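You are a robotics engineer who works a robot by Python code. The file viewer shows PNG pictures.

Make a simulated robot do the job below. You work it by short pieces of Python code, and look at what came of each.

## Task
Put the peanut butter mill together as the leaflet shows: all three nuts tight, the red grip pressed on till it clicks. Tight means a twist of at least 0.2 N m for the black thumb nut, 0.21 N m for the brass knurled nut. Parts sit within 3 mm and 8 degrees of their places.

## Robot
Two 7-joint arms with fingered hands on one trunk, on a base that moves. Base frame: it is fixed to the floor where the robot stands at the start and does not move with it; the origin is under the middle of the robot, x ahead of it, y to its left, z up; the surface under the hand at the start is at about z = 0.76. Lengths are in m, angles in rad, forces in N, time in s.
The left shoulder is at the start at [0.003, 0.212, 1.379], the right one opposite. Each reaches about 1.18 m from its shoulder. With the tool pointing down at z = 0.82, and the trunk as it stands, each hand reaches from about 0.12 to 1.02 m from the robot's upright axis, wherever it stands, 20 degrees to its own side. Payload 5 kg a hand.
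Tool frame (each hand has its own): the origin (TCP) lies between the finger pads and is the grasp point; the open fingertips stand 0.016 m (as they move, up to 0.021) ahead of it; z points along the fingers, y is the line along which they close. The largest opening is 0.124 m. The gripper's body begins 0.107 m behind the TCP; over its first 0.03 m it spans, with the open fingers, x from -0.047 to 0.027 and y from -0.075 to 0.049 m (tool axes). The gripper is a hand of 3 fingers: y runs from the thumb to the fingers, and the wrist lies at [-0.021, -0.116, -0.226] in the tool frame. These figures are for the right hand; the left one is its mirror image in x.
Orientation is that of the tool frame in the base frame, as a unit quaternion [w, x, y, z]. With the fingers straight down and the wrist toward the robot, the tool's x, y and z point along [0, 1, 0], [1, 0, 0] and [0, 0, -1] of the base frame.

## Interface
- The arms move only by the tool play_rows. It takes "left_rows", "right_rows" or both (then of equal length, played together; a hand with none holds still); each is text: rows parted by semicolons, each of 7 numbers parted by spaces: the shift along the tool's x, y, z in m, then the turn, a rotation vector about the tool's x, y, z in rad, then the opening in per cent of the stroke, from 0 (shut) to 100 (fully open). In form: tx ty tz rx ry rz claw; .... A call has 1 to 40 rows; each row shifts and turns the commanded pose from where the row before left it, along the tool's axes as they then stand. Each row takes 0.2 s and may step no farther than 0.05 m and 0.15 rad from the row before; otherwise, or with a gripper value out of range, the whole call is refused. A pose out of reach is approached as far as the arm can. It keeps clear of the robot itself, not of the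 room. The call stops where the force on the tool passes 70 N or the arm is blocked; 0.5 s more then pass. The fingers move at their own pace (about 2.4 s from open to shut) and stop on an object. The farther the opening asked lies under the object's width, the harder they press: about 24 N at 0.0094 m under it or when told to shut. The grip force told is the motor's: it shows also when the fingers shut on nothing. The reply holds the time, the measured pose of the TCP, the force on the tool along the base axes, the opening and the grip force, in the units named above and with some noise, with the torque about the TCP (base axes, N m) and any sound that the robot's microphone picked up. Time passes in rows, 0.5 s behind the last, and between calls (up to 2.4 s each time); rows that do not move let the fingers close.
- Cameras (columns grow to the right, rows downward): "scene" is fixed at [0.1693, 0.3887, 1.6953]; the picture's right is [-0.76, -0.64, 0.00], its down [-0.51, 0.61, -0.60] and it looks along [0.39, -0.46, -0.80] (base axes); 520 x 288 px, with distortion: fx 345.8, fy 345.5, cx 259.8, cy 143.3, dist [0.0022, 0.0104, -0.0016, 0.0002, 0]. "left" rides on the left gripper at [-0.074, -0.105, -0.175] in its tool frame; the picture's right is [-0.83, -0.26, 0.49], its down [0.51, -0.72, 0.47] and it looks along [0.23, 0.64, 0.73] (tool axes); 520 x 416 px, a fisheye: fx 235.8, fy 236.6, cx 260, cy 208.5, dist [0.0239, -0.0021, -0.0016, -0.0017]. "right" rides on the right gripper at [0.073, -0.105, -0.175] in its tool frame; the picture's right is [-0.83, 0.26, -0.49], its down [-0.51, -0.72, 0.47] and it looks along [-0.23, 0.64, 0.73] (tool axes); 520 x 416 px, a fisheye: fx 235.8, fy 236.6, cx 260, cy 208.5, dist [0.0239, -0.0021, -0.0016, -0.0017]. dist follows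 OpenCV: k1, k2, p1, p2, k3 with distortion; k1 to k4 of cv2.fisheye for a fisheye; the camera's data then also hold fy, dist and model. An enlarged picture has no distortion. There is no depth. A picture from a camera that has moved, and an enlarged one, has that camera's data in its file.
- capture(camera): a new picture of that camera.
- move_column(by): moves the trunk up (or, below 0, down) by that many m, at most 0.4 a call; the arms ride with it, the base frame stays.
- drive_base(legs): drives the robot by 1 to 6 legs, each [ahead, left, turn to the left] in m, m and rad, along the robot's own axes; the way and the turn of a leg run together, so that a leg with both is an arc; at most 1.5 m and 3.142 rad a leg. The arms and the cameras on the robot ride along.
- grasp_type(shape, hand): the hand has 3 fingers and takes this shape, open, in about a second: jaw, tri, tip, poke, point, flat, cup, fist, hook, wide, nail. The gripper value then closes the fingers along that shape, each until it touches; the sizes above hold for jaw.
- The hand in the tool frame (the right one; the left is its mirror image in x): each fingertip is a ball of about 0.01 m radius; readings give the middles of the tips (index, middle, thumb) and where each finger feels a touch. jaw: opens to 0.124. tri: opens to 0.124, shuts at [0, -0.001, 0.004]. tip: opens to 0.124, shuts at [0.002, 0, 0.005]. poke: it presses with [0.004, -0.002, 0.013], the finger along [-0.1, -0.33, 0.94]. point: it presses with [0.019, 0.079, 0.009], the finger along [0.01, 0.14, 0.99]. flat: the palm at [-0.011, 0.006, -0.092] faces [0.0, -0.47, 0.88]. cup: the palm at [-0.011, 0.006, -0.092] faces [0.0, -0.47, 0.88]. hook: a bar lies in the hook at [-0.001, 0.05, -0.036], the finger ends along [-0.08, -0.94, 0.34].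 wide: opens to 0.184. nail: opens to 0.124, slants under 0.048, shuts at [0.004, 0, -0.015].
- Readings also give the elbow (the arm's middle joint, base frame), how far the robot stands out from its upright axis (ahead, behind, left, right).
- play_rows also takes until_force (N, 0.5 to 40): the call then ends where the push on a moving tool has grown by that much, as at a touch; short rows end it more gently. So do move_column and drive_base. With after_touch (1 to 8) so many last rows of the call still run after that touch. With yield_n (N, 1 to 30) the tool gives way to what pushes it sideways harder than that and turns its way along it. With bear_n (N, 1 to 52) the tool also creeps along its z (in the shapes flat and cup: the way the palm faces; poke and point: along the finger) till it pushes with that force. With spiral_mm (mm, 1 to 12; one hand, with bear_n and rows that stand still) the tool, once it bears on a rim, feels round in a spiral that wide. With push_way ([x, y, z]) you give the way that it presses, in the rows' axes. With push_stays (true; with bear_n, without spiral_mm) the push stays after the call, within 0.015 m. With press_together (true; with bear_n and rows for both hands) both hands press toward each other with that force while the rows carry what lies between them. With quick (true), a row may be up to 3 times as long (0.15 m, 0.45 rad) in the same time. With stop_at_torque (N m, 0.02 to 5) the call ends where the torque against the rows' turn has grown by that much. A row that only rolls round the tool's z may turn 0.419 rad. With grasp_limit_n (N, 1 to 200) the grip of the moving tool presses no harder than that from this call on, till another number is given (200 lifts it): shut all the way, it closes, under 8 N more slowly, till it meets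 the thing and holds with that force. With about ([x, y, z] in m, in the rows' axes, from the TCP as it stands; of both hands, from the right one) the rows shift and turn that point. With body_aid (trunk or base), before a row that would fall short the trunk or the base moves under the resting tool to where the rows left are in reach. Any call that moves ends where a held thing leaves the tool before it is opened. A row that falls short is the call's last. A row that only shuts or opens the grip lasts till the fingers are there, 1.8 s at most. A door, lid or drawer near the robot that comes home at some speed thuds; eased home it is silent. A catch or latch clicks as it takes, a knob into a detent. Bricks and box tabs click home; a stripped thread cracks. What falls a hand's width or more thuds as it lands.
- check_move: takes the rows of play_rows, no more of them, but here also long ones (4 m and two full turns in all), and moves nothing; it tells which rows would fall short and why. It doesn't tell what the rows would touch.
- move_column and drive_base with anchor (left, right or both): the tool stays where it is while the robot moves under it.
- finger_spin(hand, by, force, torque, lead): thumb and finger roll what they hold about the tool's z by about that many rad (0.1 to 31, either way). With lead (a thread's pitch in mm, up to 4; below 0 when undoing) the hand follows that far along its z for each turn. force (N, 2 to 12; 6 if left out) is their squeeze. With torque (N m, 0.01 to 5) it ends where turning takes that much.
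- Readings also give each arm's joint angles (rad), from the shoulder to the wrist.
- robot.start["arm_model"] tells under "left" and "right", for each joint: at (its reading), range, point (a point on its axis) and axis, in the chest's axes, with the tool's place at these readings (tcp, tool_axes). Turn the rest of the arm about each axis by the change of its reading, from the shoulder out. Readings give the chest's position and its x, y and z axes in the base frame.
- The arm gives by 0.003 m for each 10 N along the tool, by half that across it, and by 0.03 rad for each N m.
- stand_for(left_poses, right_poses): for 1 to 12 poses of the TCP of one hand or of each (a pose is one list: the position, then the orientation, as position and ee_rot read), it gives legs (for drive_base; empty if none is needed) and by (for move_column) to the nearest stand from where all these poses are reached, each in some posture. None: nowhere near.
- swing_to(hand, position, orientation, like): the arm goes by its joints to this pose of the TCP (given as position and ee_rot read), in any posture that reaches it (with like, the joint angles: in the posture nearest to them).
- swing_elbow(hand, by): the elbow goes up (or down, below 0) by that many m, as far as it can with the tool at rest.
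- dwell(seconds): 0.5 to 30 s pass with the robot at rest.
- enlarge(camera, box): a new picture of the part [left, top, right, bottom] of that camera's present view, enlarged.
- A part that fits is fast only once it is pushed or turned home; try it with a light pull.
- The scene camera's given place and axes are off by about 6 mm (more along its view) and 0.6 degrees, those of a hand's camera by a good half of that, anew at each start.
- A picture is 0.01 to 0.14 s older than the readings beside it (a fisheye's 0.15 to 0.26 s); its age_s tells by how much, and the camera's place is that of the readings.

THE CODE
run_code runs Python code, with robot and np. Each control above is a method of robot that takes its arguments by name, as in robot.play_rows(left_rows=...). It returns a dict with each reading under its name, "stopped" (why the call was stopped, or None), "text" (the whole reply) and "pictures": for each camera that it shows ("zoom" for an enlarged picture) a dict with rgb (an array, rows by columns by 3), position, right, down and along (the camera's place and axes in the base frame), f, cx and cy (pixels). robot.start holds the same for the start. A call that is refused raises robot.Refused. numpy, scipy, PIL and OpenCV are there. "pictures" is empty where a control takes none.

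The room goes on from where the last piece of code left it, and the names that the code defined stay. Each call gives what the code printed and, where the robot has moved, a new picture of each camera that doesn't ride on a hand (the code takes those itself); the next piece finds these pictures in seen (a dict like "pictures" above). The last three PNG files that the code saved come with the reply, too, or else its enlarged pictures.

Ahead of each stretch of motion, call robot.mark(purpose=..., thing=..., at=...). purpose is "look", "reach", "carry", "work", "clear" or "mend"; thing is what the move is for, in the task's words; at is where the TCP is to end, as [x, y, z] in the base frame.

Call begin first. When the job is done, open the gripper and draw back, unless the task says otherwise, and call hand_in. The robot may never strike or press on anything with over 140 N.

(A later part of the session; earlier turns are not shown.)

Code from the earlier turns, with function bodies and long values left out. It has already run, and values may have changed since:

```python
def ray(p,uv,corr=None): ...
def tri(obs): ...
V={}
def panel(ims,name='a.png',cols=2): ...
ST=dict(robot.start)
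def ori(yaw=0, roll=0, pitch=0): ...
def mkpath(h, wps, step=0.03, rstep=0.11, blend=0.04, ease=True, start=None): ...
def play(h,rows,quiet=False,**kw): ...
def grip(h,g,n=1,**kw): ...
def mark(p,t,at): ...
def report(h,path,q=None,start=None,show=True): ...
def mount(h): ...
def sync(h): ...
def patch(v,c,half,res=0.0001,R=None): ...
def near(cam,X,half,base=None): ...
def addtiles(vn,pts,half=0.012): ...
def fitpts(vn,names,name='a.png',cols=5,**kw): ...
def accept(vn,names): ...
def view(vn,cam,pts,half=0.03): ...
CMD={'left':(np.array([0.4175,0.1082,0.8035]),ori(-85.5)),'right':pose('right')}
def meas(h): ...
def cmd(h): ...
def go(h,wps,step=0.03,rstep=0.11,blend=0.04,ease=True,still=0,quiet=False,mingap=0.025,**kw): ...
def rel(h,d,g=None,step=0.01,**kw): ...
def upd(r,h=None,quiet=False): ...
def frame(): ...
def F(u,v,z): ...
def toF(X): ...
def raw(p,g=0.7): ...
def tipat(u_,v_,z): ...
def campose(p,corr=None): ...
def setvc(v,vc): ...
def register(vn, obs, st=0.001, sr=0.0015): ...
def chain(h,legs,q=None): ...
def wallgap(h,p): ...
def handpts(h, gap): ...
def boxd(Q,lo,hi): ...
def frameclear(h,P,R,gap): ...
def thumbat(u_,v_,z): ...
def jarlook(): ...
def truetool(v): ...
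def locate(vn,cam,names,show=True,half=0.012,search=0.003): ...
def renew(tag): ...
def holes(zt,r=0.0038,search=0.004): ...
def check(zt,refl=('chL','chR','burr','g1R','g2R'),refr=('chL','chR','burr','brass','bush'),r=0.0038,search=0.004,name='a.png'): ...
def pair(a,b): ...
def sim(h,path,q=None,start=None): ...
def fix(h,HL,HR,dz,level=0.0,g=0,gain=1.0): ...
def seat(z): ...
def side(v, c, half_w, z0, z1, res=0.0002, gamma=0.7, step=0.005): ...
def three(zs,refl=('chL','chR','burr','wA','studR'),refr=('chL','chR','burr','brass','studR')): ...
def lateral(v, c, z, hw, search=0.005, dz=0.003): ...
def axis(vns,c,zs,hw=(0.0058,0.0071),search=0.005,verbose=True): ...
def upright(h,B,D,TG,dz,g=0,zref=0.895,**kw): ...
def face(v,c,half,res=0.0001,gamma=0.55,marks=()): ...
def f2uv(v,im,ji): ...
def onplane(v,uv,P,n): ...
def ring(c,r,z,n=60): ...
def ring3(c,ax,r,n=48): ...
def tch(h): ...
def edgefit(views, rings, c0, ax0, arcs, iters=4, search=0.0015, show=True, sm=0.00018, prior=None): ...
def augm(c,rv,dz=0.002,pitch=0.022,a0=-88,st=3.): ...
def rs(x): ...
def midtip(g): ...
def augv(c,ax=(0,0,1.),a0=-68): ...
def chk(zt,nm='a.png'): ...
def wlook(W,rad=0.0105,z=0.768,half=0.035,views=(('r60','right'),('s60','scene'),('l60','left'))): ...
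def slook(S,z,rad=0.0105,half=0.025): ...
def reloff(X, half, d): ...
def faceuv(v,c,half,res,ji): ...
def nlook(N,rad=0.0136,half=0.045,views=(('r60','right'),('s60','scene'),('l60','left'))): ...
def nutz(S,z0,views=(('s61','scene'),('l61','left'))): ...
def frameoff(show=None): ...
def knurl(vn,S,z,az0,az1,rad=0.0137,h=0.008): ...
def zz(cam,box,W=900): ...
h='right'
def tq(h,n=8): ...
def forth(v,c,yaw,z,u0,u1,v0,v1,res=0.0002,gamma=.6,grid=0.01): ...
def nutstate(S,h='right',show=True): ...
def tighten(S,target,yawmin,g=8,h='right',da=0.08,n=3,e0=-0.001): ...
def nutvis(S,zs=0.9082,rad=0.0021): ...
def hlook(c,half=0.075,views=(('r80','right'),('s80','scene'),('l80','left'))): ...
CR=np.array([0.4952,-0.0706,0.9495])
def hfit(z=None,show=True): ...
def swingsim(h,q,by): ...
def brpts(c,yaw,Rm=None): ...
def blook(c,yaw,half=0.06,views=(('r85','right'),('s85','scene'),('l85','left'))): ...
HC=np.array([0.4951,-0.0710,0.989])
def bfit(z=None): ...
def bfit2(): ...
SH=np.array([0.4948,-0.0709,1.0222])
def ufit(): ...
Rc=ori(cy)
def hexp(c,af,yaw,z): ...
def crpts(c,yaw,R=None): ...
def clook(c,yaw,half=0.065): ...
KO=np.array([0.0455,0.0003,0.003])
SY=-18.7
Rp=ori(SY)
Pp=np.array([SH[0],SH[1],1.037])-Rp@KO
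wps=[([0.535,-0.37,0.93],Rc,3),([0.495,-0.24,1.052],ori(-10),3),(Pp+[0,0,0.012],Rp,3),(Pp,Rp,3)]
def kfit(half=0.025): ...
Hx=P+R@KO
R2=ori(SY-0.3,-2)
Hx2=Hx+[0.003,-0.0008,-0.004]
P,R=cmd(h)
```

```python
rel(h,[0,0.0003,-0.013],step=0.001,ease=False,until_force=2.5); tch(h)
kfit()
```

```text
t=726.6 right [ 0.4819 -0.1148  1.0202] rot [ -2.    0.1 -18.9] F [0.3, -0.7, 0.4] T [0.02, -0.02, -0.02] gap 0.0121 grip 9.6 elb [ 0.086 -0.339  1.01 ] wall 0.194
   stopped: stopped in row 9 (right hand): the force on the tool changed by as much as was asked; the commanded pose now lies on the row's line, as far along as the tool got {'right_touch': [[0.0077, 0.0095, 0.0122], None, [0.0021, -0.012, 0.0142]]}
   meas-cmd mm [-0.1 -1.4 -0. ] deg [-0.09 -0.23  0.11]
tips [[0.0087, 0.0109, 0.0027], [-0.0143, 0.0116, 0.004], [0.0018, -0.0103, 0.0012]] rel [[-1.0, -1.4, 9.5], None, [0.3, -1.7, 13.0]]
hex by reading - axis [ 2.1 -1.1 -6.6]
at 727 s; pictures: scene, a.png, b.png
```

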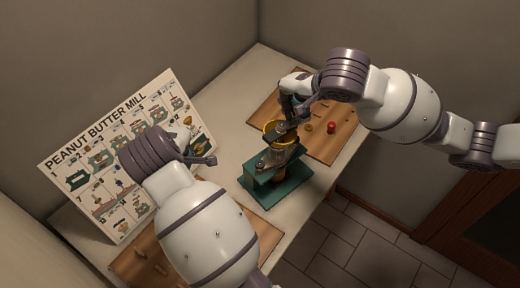

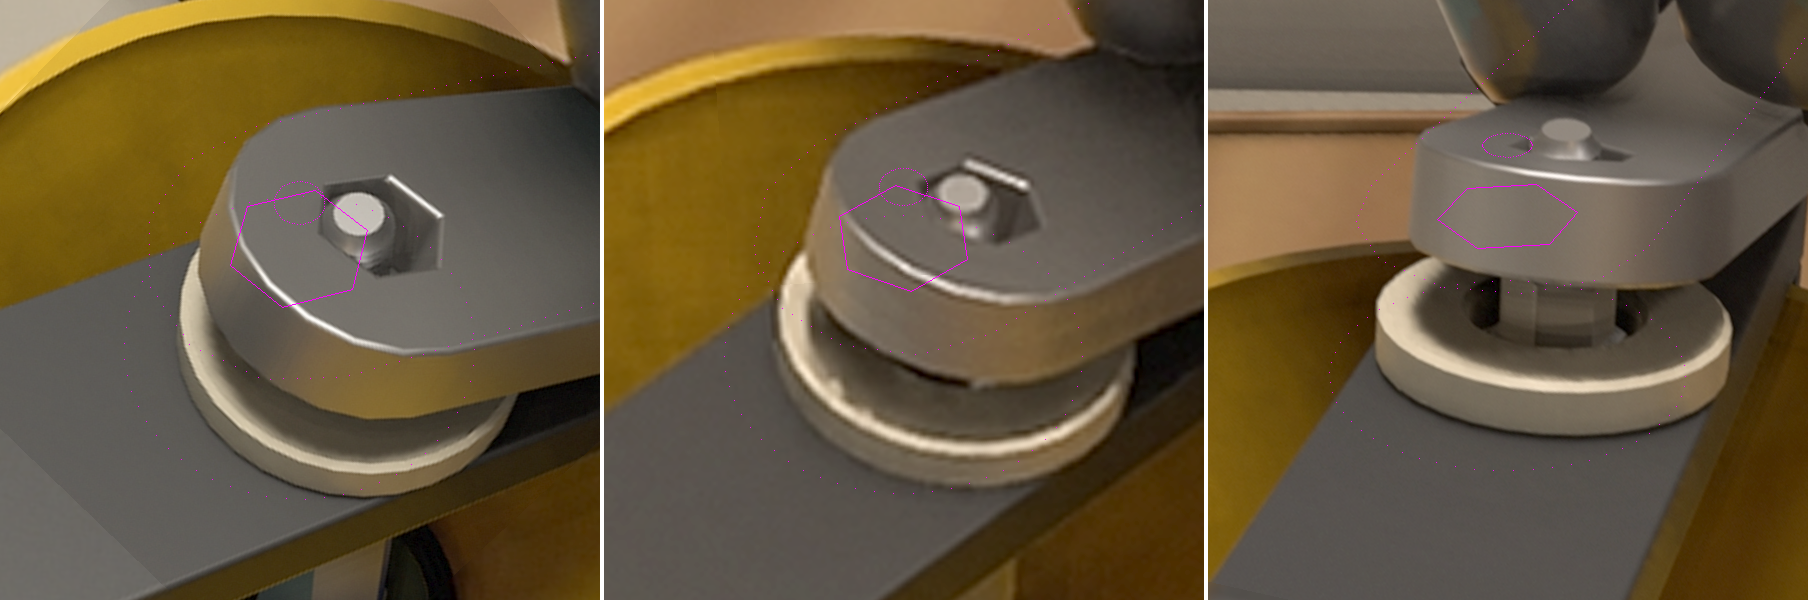

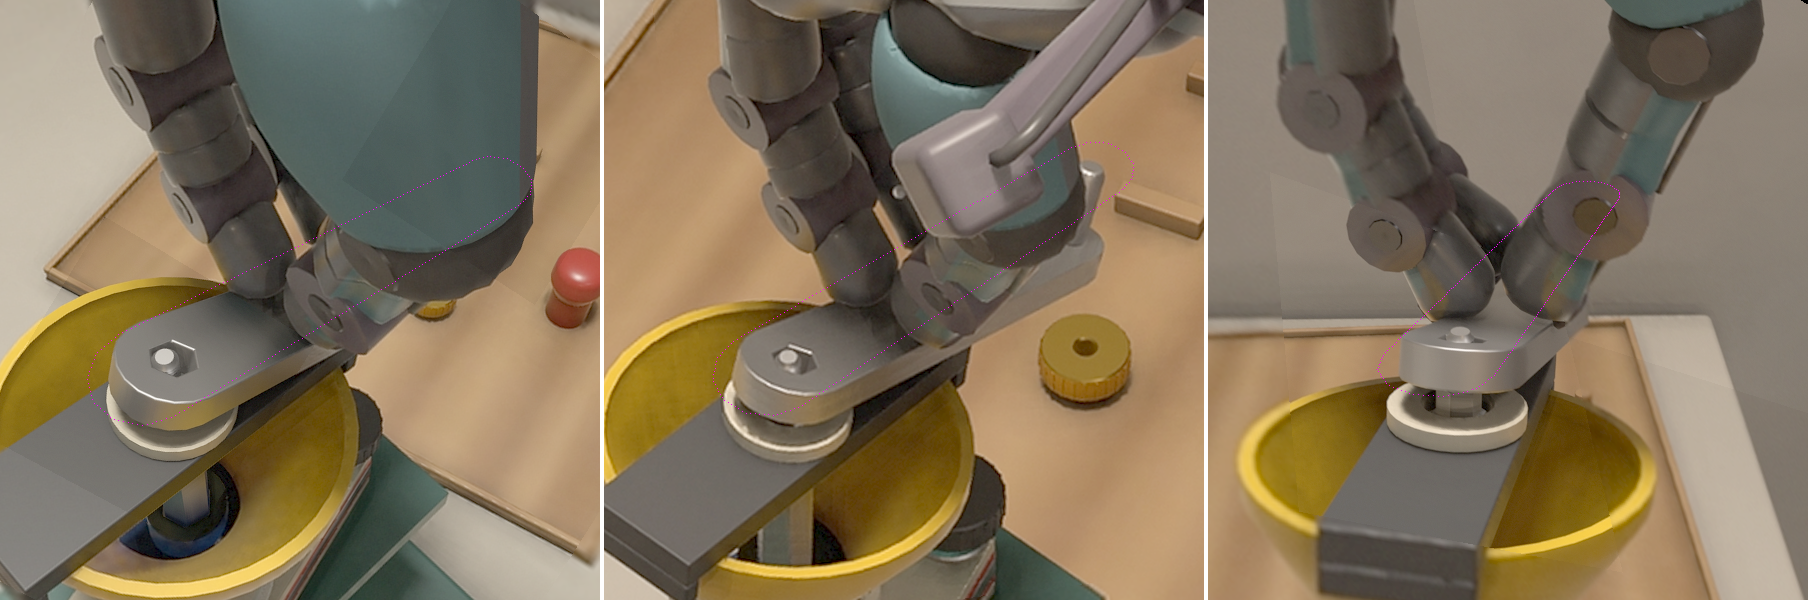

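```python
print(ST['text'][:1500])
Cm=np.array([0.49,-0.09,0.99])
for vn,cam in(('r92','right'),('s92','scene'),('l92','left')):
    view(vn,cam,[Cm],0.10); addtiles(vn,[Cm+[a,b,c] for a in(-0.025,0.025) for b in(-0.07,-0.02,0.03,0.07) for c in(-0.04,0.015)],0.028)
mk=[ring(HC,.045,HC[2],100),ring(CR,.027,CR[2],80)]
panel([face(V[k],Cm,0.095,res=0.00021,marks=mk) for k in('s92','l92')],'a.png',2)
panel([face(V['r92'],Cm,0.095,res=0.00021,marks=mk),face(V['l92'],CR+[0,0.015,0.005],0.04,res=0.00009,marks=mk)],'b.png',2)
```

```text
t: 726.6
left_position: [0.601, 0.1571, 0.9789]
left_ee_rot: [0.001, 0.914, 0.407, -0.003]
left_contact_force: [0.3, -0.3, -0.6]
left_ft_torque: [0.01, -0.01, -0.02]
left_finger_gap: 0.0373
left_grasp_force: 0.1
left_shape: tip
left_fingertips: [[-0.0013, 0.0272, 0.0054], [0.0125, -0.0042, -0.0572], [0.0, -0.0295, 0.0039]]
left_joint angles: [0.801, 0.234, -0.19, 1.401, 0.674, -1.478, -0.506]
left_elbow: [0.1229, 0.302, 1.0358]
right_position: [0.4819, -0.1148, 1.0202]
right_ee_rot: [0.012, 0.813, 0.581, -0.013]
right_contact_force: [0.3, -0.7, 0.4]
right_ft_torque: [0.02, -0.02, -0.02]
right_finger_gap: 0.0121
right_grasp_force: 9.6
right_shape: jaw
right_fingertips: [[0.0087, 0.0109, 0.0027], [-0.0143, 0.0116, 0.004], [0.0018, -0.0103, 0.0012]]
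right_touch: [[0.0077, 0.0095, 0.0122], -, [0.0021, -0.012, 0.0142]]
right_joint angles: [0.71, 0.278, -0.557, 1.897, 0.035, -1.847, 0.822]
right_elbow: [0.0861, -0.339, 1.0095]
right joints allow a turn about the tool's z of: [0.349, -4.189]
trunk travel left (down, up): [-0.563, 0.001]
robot x, y, heading: [-0.2028, -0.0152, 0.001]
stands out: [0.861, 0.26, 0.394, 0.409]
chest position: [-0.2174, -0.0135, 1.3802]
chest axes: [[0.9927, 0.0009, -0.1205], [-0.0009, 1.0, 0.0001], [0.1205, 0.0, 0.9927]]
stops so far: 1
stopped in row 9 (right hand): the force on the tool changed by as much as was asked; the commanded pose now lies on the row's line, as far along as the tool got
at 727 s; pictures: a.png, b.png
```

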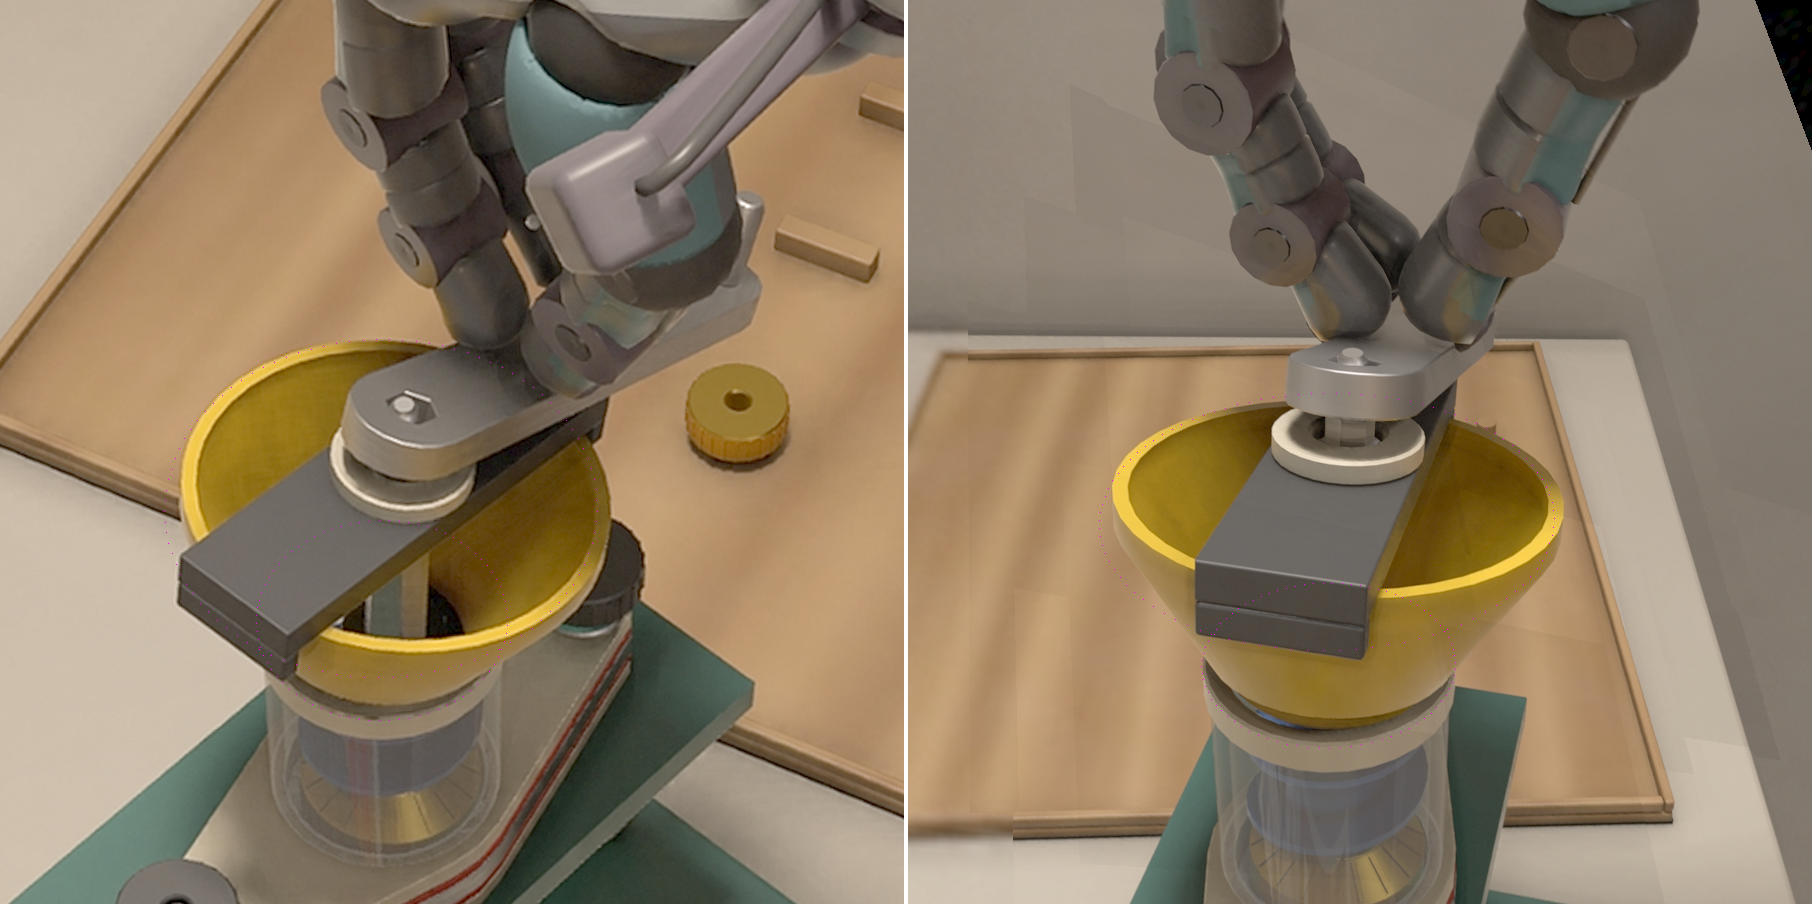

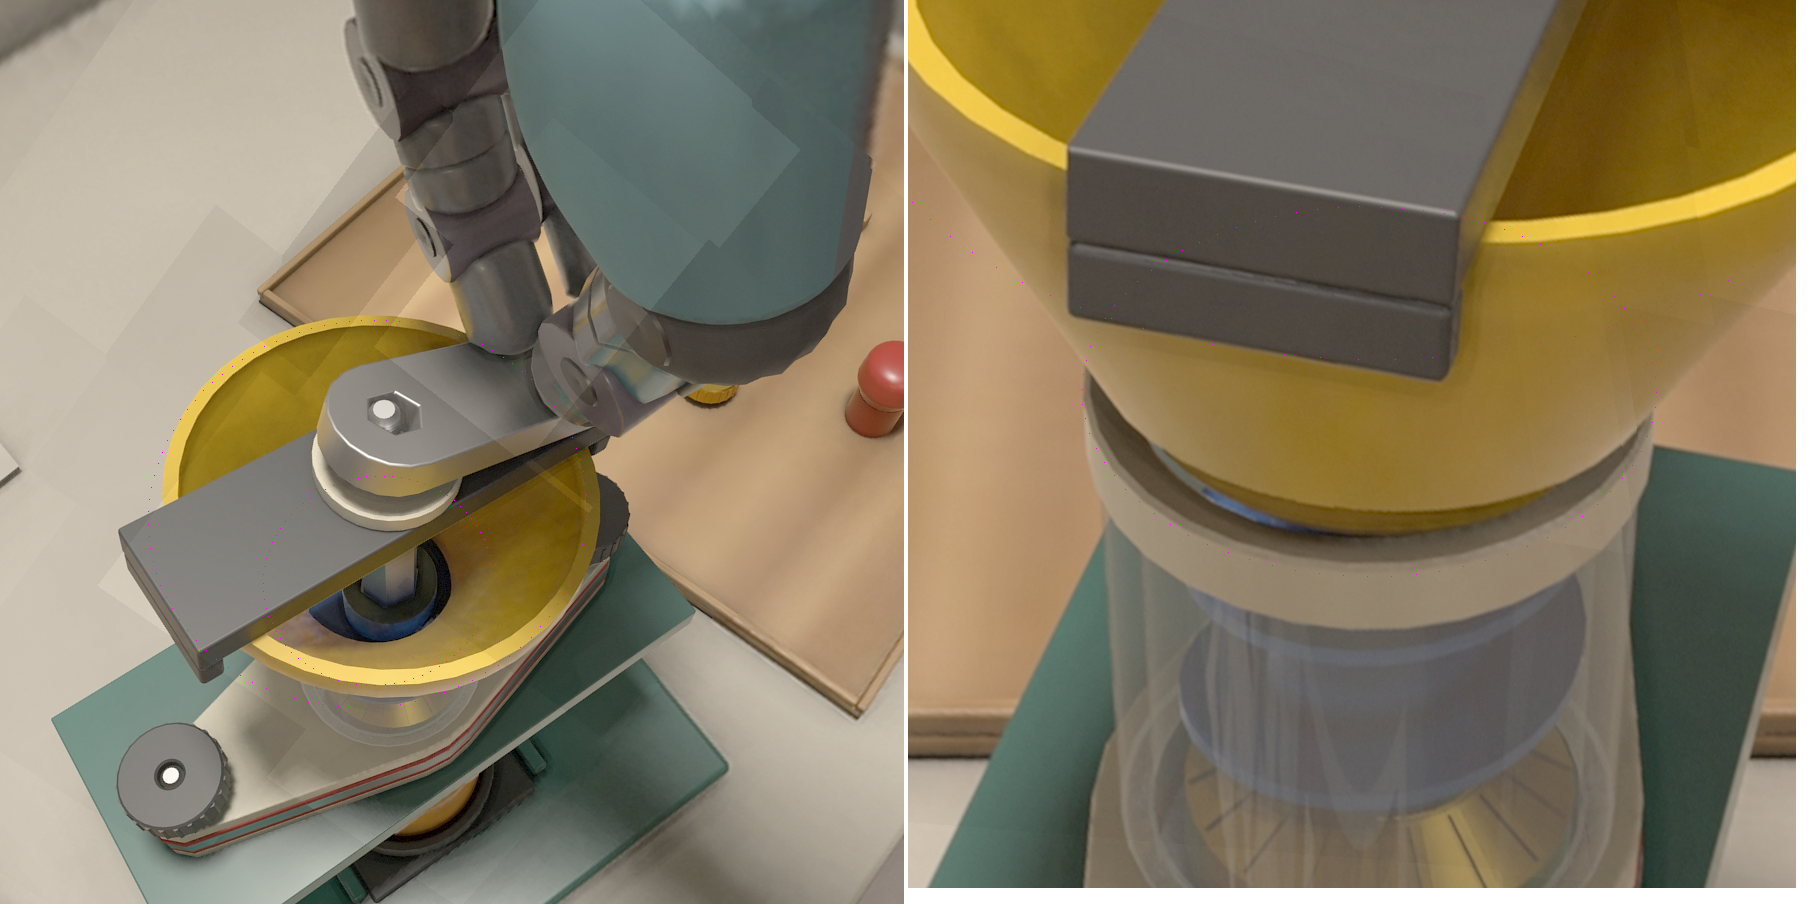

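```python
cz=SH[2]-0.0066; cc_=np.array([SH[0],SH[1],cz-0.008])
Hx,res=tri([(V[k],faceuv(V[k],cc_,0.025,0.025/300,ji)) for k,ji in(('s91',(377,202)),('l91',(363,150)),('r91',(381,227)))]); print('hex',Hx.round(4),np.round(res,4))
Tp,res=tri([(V[k],faceuv(V[k],cc_,0.025,0.025/300,ji)) for k,ji in(('s91',(358,194)),('l91',(359,131)),('r91',(359,214)))]); print('tip',Tp.round(4),np.round(res,4))
Cc,d=ray(V['s92'],faceuv(V['s92'],Cm,0.095,0.00021,(749,203)))
b=(Cc-Hx)@d; disc=b*b-((Cc-Hx)@(Cc-Hx)-0.1022**2); sols=[Cc+d*(-b+s*np.sqrt(disc)) for s in(-1,1)]; print([s.round(4) for s in sols])
for s in sols:
    w=s-Hx; print('yaw',np.degrees(np.arctan2(w[0],-w[1])),'droop',np.degrees(np.arctan2(0.021,0.1)-np.arcsin(w[2]/0.1022)))
c,ax,e,ims=edgefit(['s92','l92'],[(0,0.042),(0,0.045)],[0.493,-0.075,0.992],[-0.04,-0.08,1],{('s92',0):[(20,80),(125,230)],('l92',0):[(0,60),(120,240),(300,360)],('s92',1):[(0,80),(125,230)],('l92',1):[(0,60),(120,240),(300,360)]},search=0.003,iters=6); print('hopper',c.round(4),np.degrees(ax[:2]).round(1),e); panel(ims,'c.png',2)
def crframe(yaw,droop,tw=0):
    R=ori(yaw,droop,tw); return R   # tool-like frame: x toward hex end, y across, z down
def crmodel(Hx,yaw,droop,tw=0):
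    R=crframe(yaw,droop,tw); u,w,n=R[:,1],-R[:,0],-R[:,2]
    top=crpts(Hx,0,(u,w)); return [top,top[::3]-0.008*n,ring3(Hx+0.1*w+0.021*n,n,0.003,20),ring3(Hx+0.1*w,n,0.003,20)]
w=sols[1]-Hx; ky=np.degrees(np.arctan2(w[0],-w[1])); kd=np.degrees(np.arctan2(0.021,0.1)-np.arcsin(w[2]/0.1022))
panel([face(V[k],Hx+[-0.015,-0.035,-0.012],0.07,res=0.07/300,marks=crmodel(Hx,ky,kd)) for k in('r92','s92','l92')],'a.png',3)
```

```text
hex [ 0.4902 -0.0755  1.0196] [0.0004 0.0002 0.0005]
tip [ 0.4905 -0.0734  1.0225] [0.0005 0.0003 0.0007]
[array([ 0.4282, -0.0972,  1.0979]), array([ 0.4688, -0.1742,  1.0038])]
yaw -70.70547567300751 droop -38.16778538270807
yaw -12.241025096596244 droop 20.7605834058017
hopper [ 0.4931 -0.0742  0.9918] [-2.3 -8. ] 0.06233118449656151
at 727 s; pictures: c.png, a.png
```

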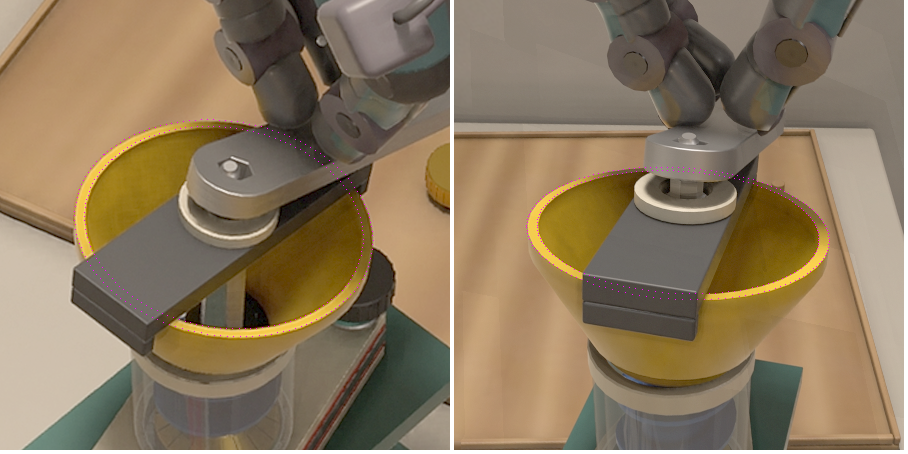

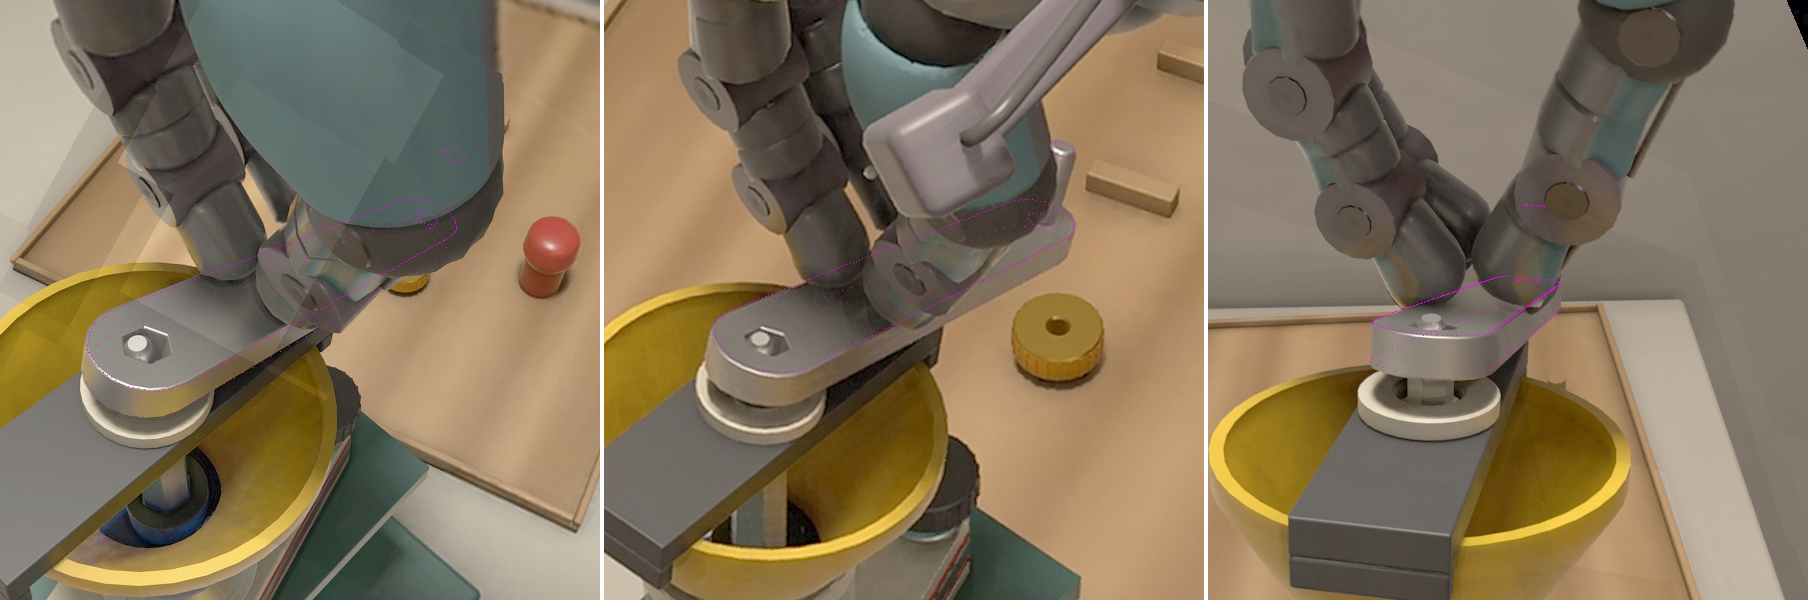

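```python
mark('mend','crank',[0.475,-0.143,0.994])
ky,kd=-13.5,20.5; Rk=crframe(ky,kd); Ph_=Hx+Rk@np.array([-0.073,0,-0.024])
P,R=cmd(h); CMD[h]=(meas(h)[0],R); P=meas(h)[0]
wps=[(P+[0,0,0.007],R,6),(P+[0,-0.004,0.010],R,22),(Ph_,Rk,32)]
p=mkpath(h,wps,step=[0.003,0.002,0.006],rstep=0.07,blend=0.002,start=cmd(h)); report(h,p,start=cmd(h))
go(h,wps,step=[0.003,0.002,0.006],rstep=0.07,blend=0.002,still=3); tch(h)
def klook(Hx,ky,kd,tw=0):
    Pm,Rm=meas(h); TW=Pm+np.array(ST['right_fingertips'])@Rm.T; Rk=crframe(ky,kd,tw); m=Hx+Rk@[-0.045,0,0.005]
    for vn,cam in(('r92','right'),('s92','scene'),('l92','left')):
        view(vn,cam,[m,HC],0.08); addtiles(vn,[Hx,m,Hx+Rk@[-0.09,0,-0.005],CR+[0,0.02,0]],0.022)
    panel([face(V[k],m,0.075,res=0.075/300,marks=crmodel(Hx,ky,kd,tw)+[TW[0],TW[1],TW[2],ring(HC,.045,HC[2],100)]) for k in('r92','s92','l92')],'a.png',3)
    panel([face(V[k],Hx-[0,0,.008],0.025,res=0.025/300,gamma=.7,marks=[Hx,ring(SH,.002,SH[2]),ring(SH,.015,1.0005)]) for k in('r92','s92','l92')],'b.png',3)
    print('hex in tool',(Rm.T@(Hx-Pm)*1000).round(1))
klook(Hx,ky,kd)
```

```text
sim: rows 13 elbow gap 0.147 wrist gap 0.326 joint margin 0.15 end elbow [ 0.005 -0.378  0.971] q [ 0.51  0.35 -0.28  2.01  0.34 -1.53  0.79]
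t=729.9 right [ 0.472  -0.1483  1.0147] rot [ 20.4  -2.4 -13.1] F [0.6, 0.0, 0.1] T [-0.02, 0.03, -0.01] gap 0.0393 grip 0.1 elb [ 0.004 -0.377  0.969] wall 0.149
   stopped: None {'right_mean force': [0.07, 0.21, -0.02]}
   meas-cmd mm [-0.2  1.9 -1.8] deg [-0.02 -0.07  0.21]
no touch
hex in tool [72.   0.9 21.7]
at 730 s; pictures: scene, a.png, b.png
```

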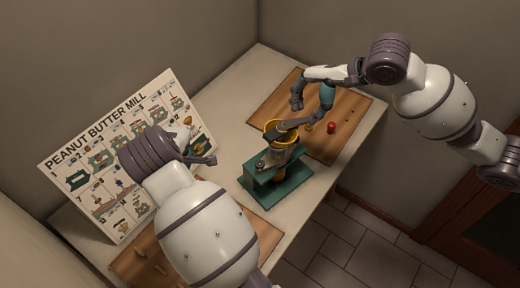

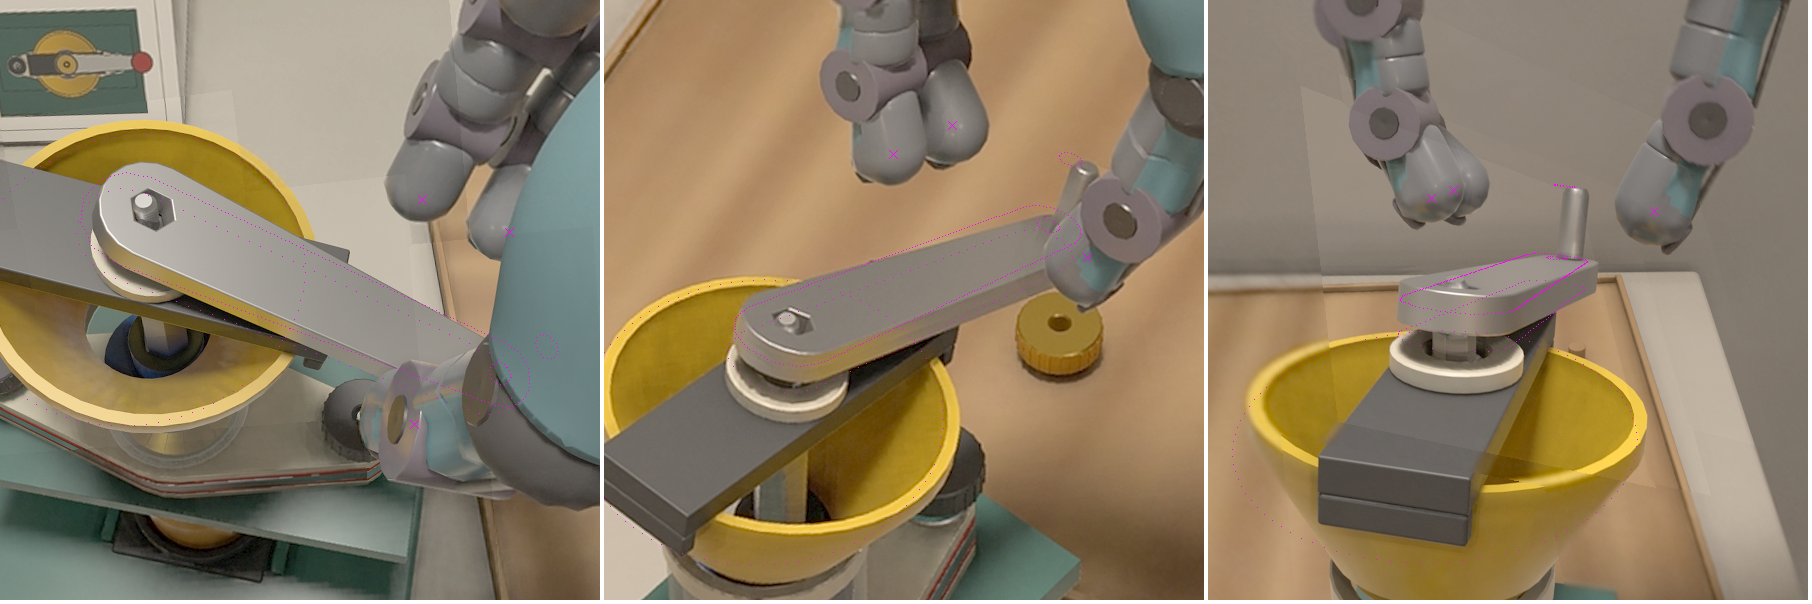

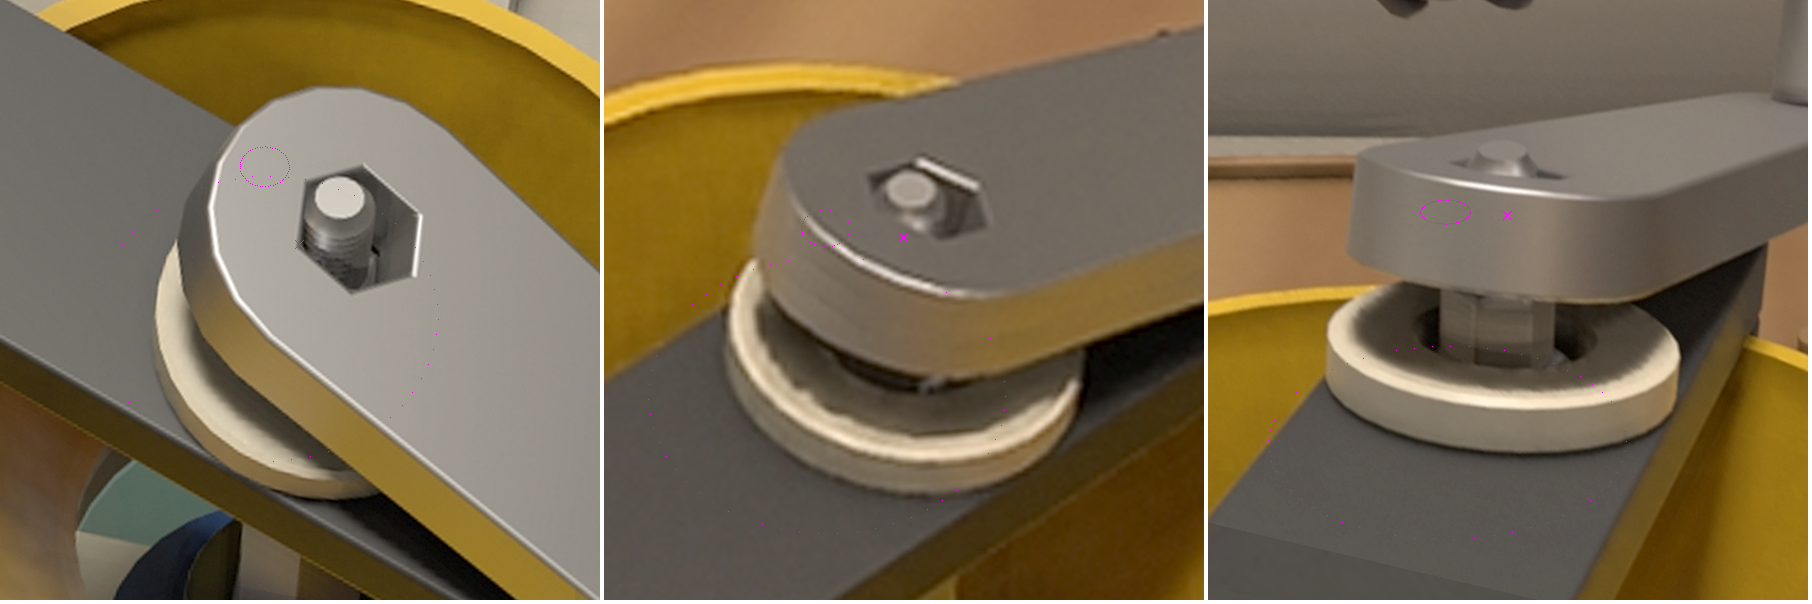

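```python
c_=Hx-[0,0,.008]; m=Hx+crframe(ky,kd)@[-0.045,0,0.005]
def T3(c,half,d): 
    X,res=tri([(V[k],faceuv(V[k],c,half,half/300,ji)) for k,ji in d.items()]); print(X.round(4),np.round(res,4)); return X
Hn=T3(c_,0.025,{'r92':(360,228),'s92':(326,198),'l92':(300,170)})
Tp=T3(c_,0.025,{'r92':(339,197),'s92':(304,188),'l92':(294,152)})
Pt=T3(m,0.075,{'s92':(478,167),'l92':(367,190)})
w=Pt-Hn; print(np.linalg.norm(w)); ky=np.degrees(np.arctan2(w[0],-w[1])); kd=np.degrees(np.arctan2(0.021,0.1)-np.arcsin(w[2]/np.linalg.norm(w))); print(ky,kd)
c,ax,e,ims=edgefit(['s92','l92'],[(0,0.042),(0,0.045)],[0.493,-0.075,0.992],[-0.04,-0.14,1],{('s92',0):[(20,60),(125,230)],('l92',0):[(0,60),(120,240),(300,360)],('s92',1):[(0,60),(125,230)],('l92',1):[(0,60),(120,240),(300,360)]},search=0.003,iters=6); print('hopper',c.round(4),np.degrees(ax[:2]).round(1),e)
addtiles('l92',[[0.495,-0.05,0.9]],0.03)
panel([face(V[k],m,0.075,res=0.075/300,marks=crmodel(Hn,ky,kd)) for k in('r92','s92','l92')],'a.png',3)
panel([face(V['l92'],CR+[0,0.015,-0.02],0.05,res=0.00012),face(V['s92'],CR+[0,0.015,-0.02],0.05,res=0.00012)],'b.png',2)
```

```text
[ 0.4908 -0.0798  1.0215] [0.0011 0.0009 0.0003]
[ 0.4913 -0.0777  1.0242] [0.0011 0.0008 0.0005]
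[ 0.4635 -0.1744  1.0027] [0.0001 0.0001]
0.10024082630214157
-16.076376400489323 22.64923463753092
hopper [ 0.4924 -0.0757  0.9934] [-3.1 -9.1] 0.06577344479353313
at 730 s; pictures: a.png, b.png
```

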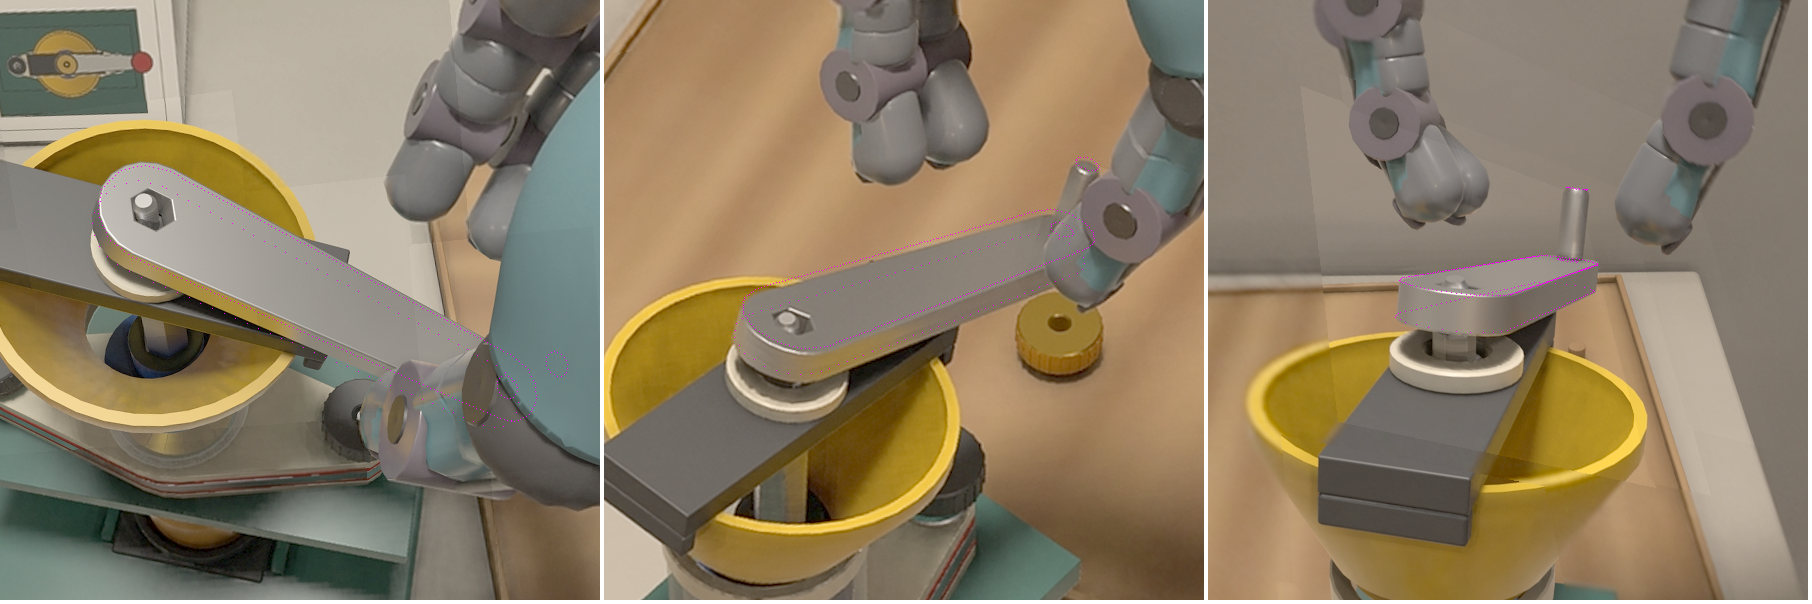

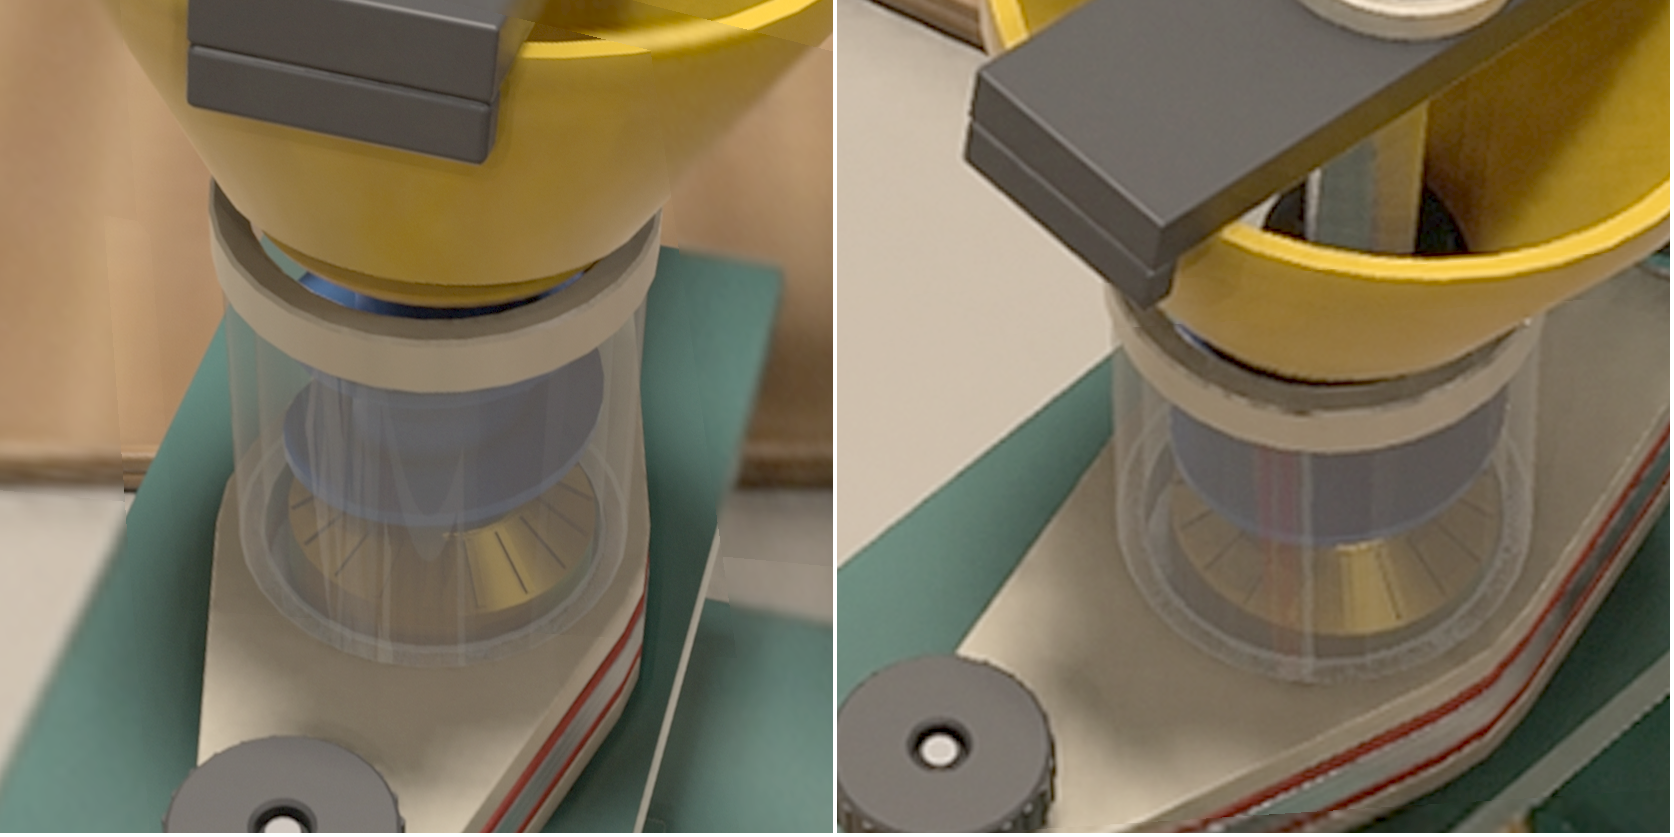

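```python
ky,kd=-16.0,22.0; Rk=crframe(ky,kd); Hx=Pt+Rk@np.array([0.1,0,0.021]); print(Hx.round(4))
Pk=Hx+Rk@np.array([-0.073,0.0005,0.0003])
CMD[h]=(meas(h)[0]+[0,-0.0005,0.0005],cmd(h)[1])
go(h,[(Pk+Rk@[0,0,-0.014],Rk,30),(Pk,Rk,28)],step=0.006,rstep=0.04,blend=0.003,still=2,until_force=2.5); tch(h)
klook(Hx,ky,kd)
```

```text
[ 0.4912 -0.0777  1.0207]
t=731.7 right [ 0.4738 -0.1423  0.9926] rot [ 21.8  -3.1 -15.5] F [0.3, -0.5, 0.1] T [-0.03, 0.01, 0.02] gap 0.0365 grip 0.0 elb [-0.011 -0.367  0.959] wall 0.160
   stopped: None {'right_mean force': [0.16, 0.41, 0.11]}
   meas-cmd mm [ 0.7  0.5 -0.5] deg [-0.11 -0.09  0.32]
no touch
hex in tool [72.6 -0.6 -1.1]
at 732 s; pictures: scene, a.png, b.png
```

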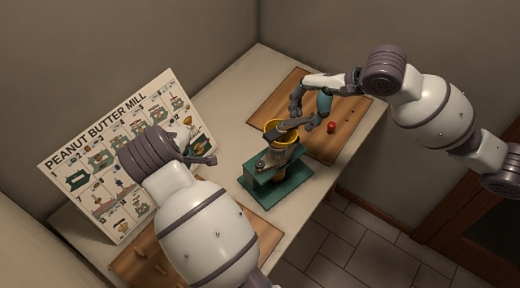

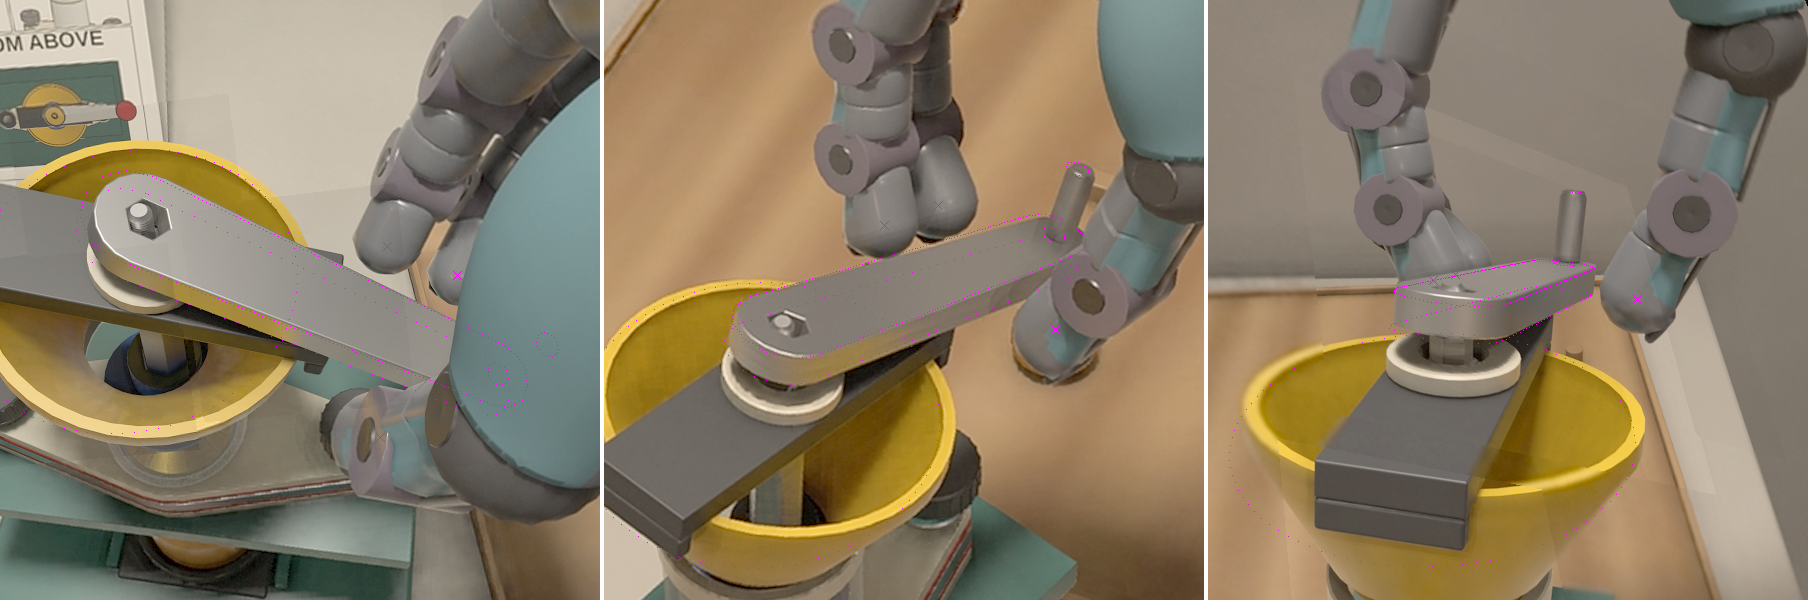

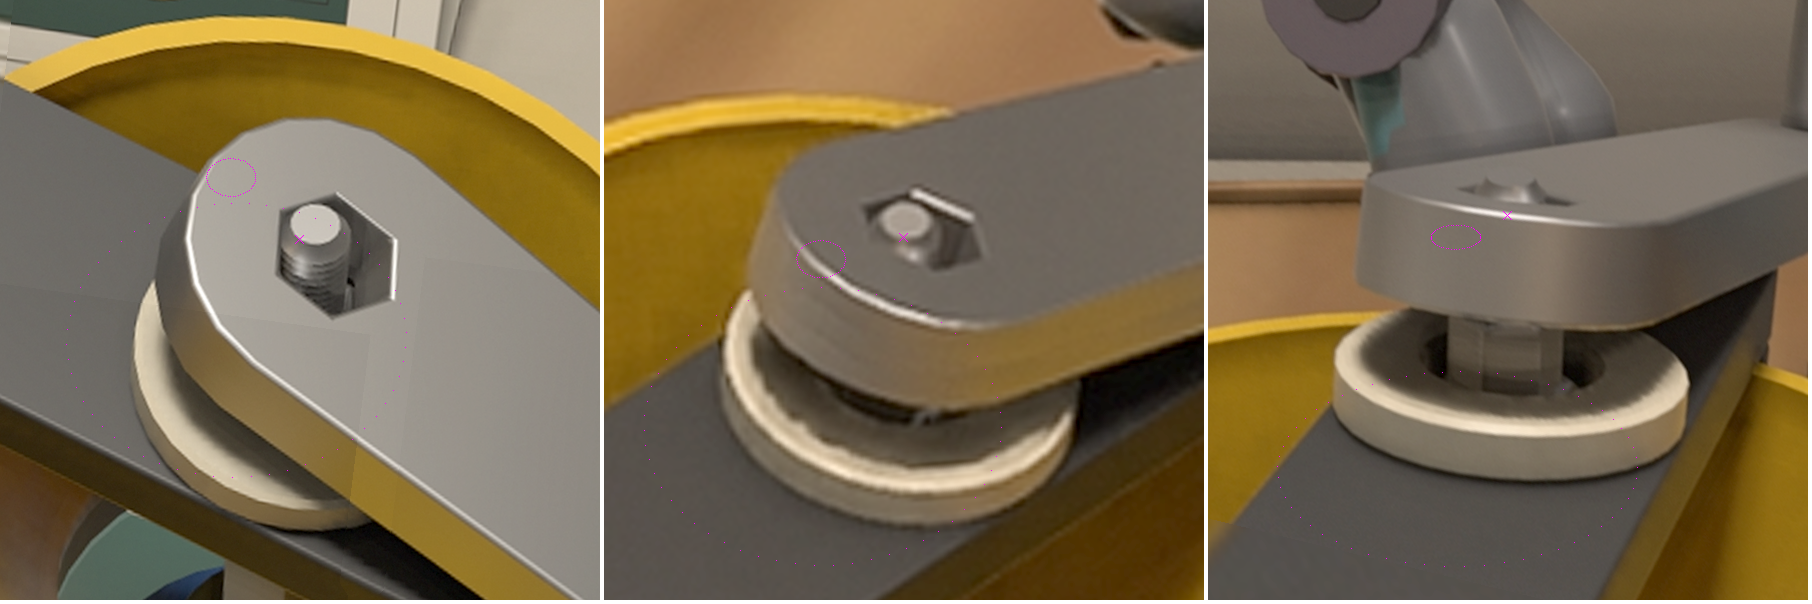

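```python
play(h,['0 -0.0005 -0.0007 0 0 0 20'],quiet=True,grasp_limit_n=16)
grip(h,4,2); tch(h)
klook(Hx,ky,kd)
```

```text
t=734.0 right [ 0.4715 -0.1439  0.9924] rot [ 21.8  -3.1 -15.6] F [-0.4, -0.1, 0.2] T [0.0, 0.01, 0.02] gap 0.0151 grip 16.3 elb [-0.01  -0.365  0.96 ] wall 0.162
   stopped: None {'right_mean force': [-0.15, -0.01, 0.02], 'right_touch': [[0.0094, 0.0105, 0.0052], [-0.0154, 0.0099, 0.0042], [-0.0004, -0.0098, 0.0047]]}
tips [[0.009, 0.0185, 0.0046], [-0.0162, 0.017, 0.0047], [0.0003, -0.018, 0.0027]] rel [[0.4, -8.0, 0.6], [0.8, -7.1, -0.5], [-0.7, 8.2, 2.0]]
hex in tool [74.6  1.  -0.5]
at 734 s; pictures: scene, a.png, b.png
```

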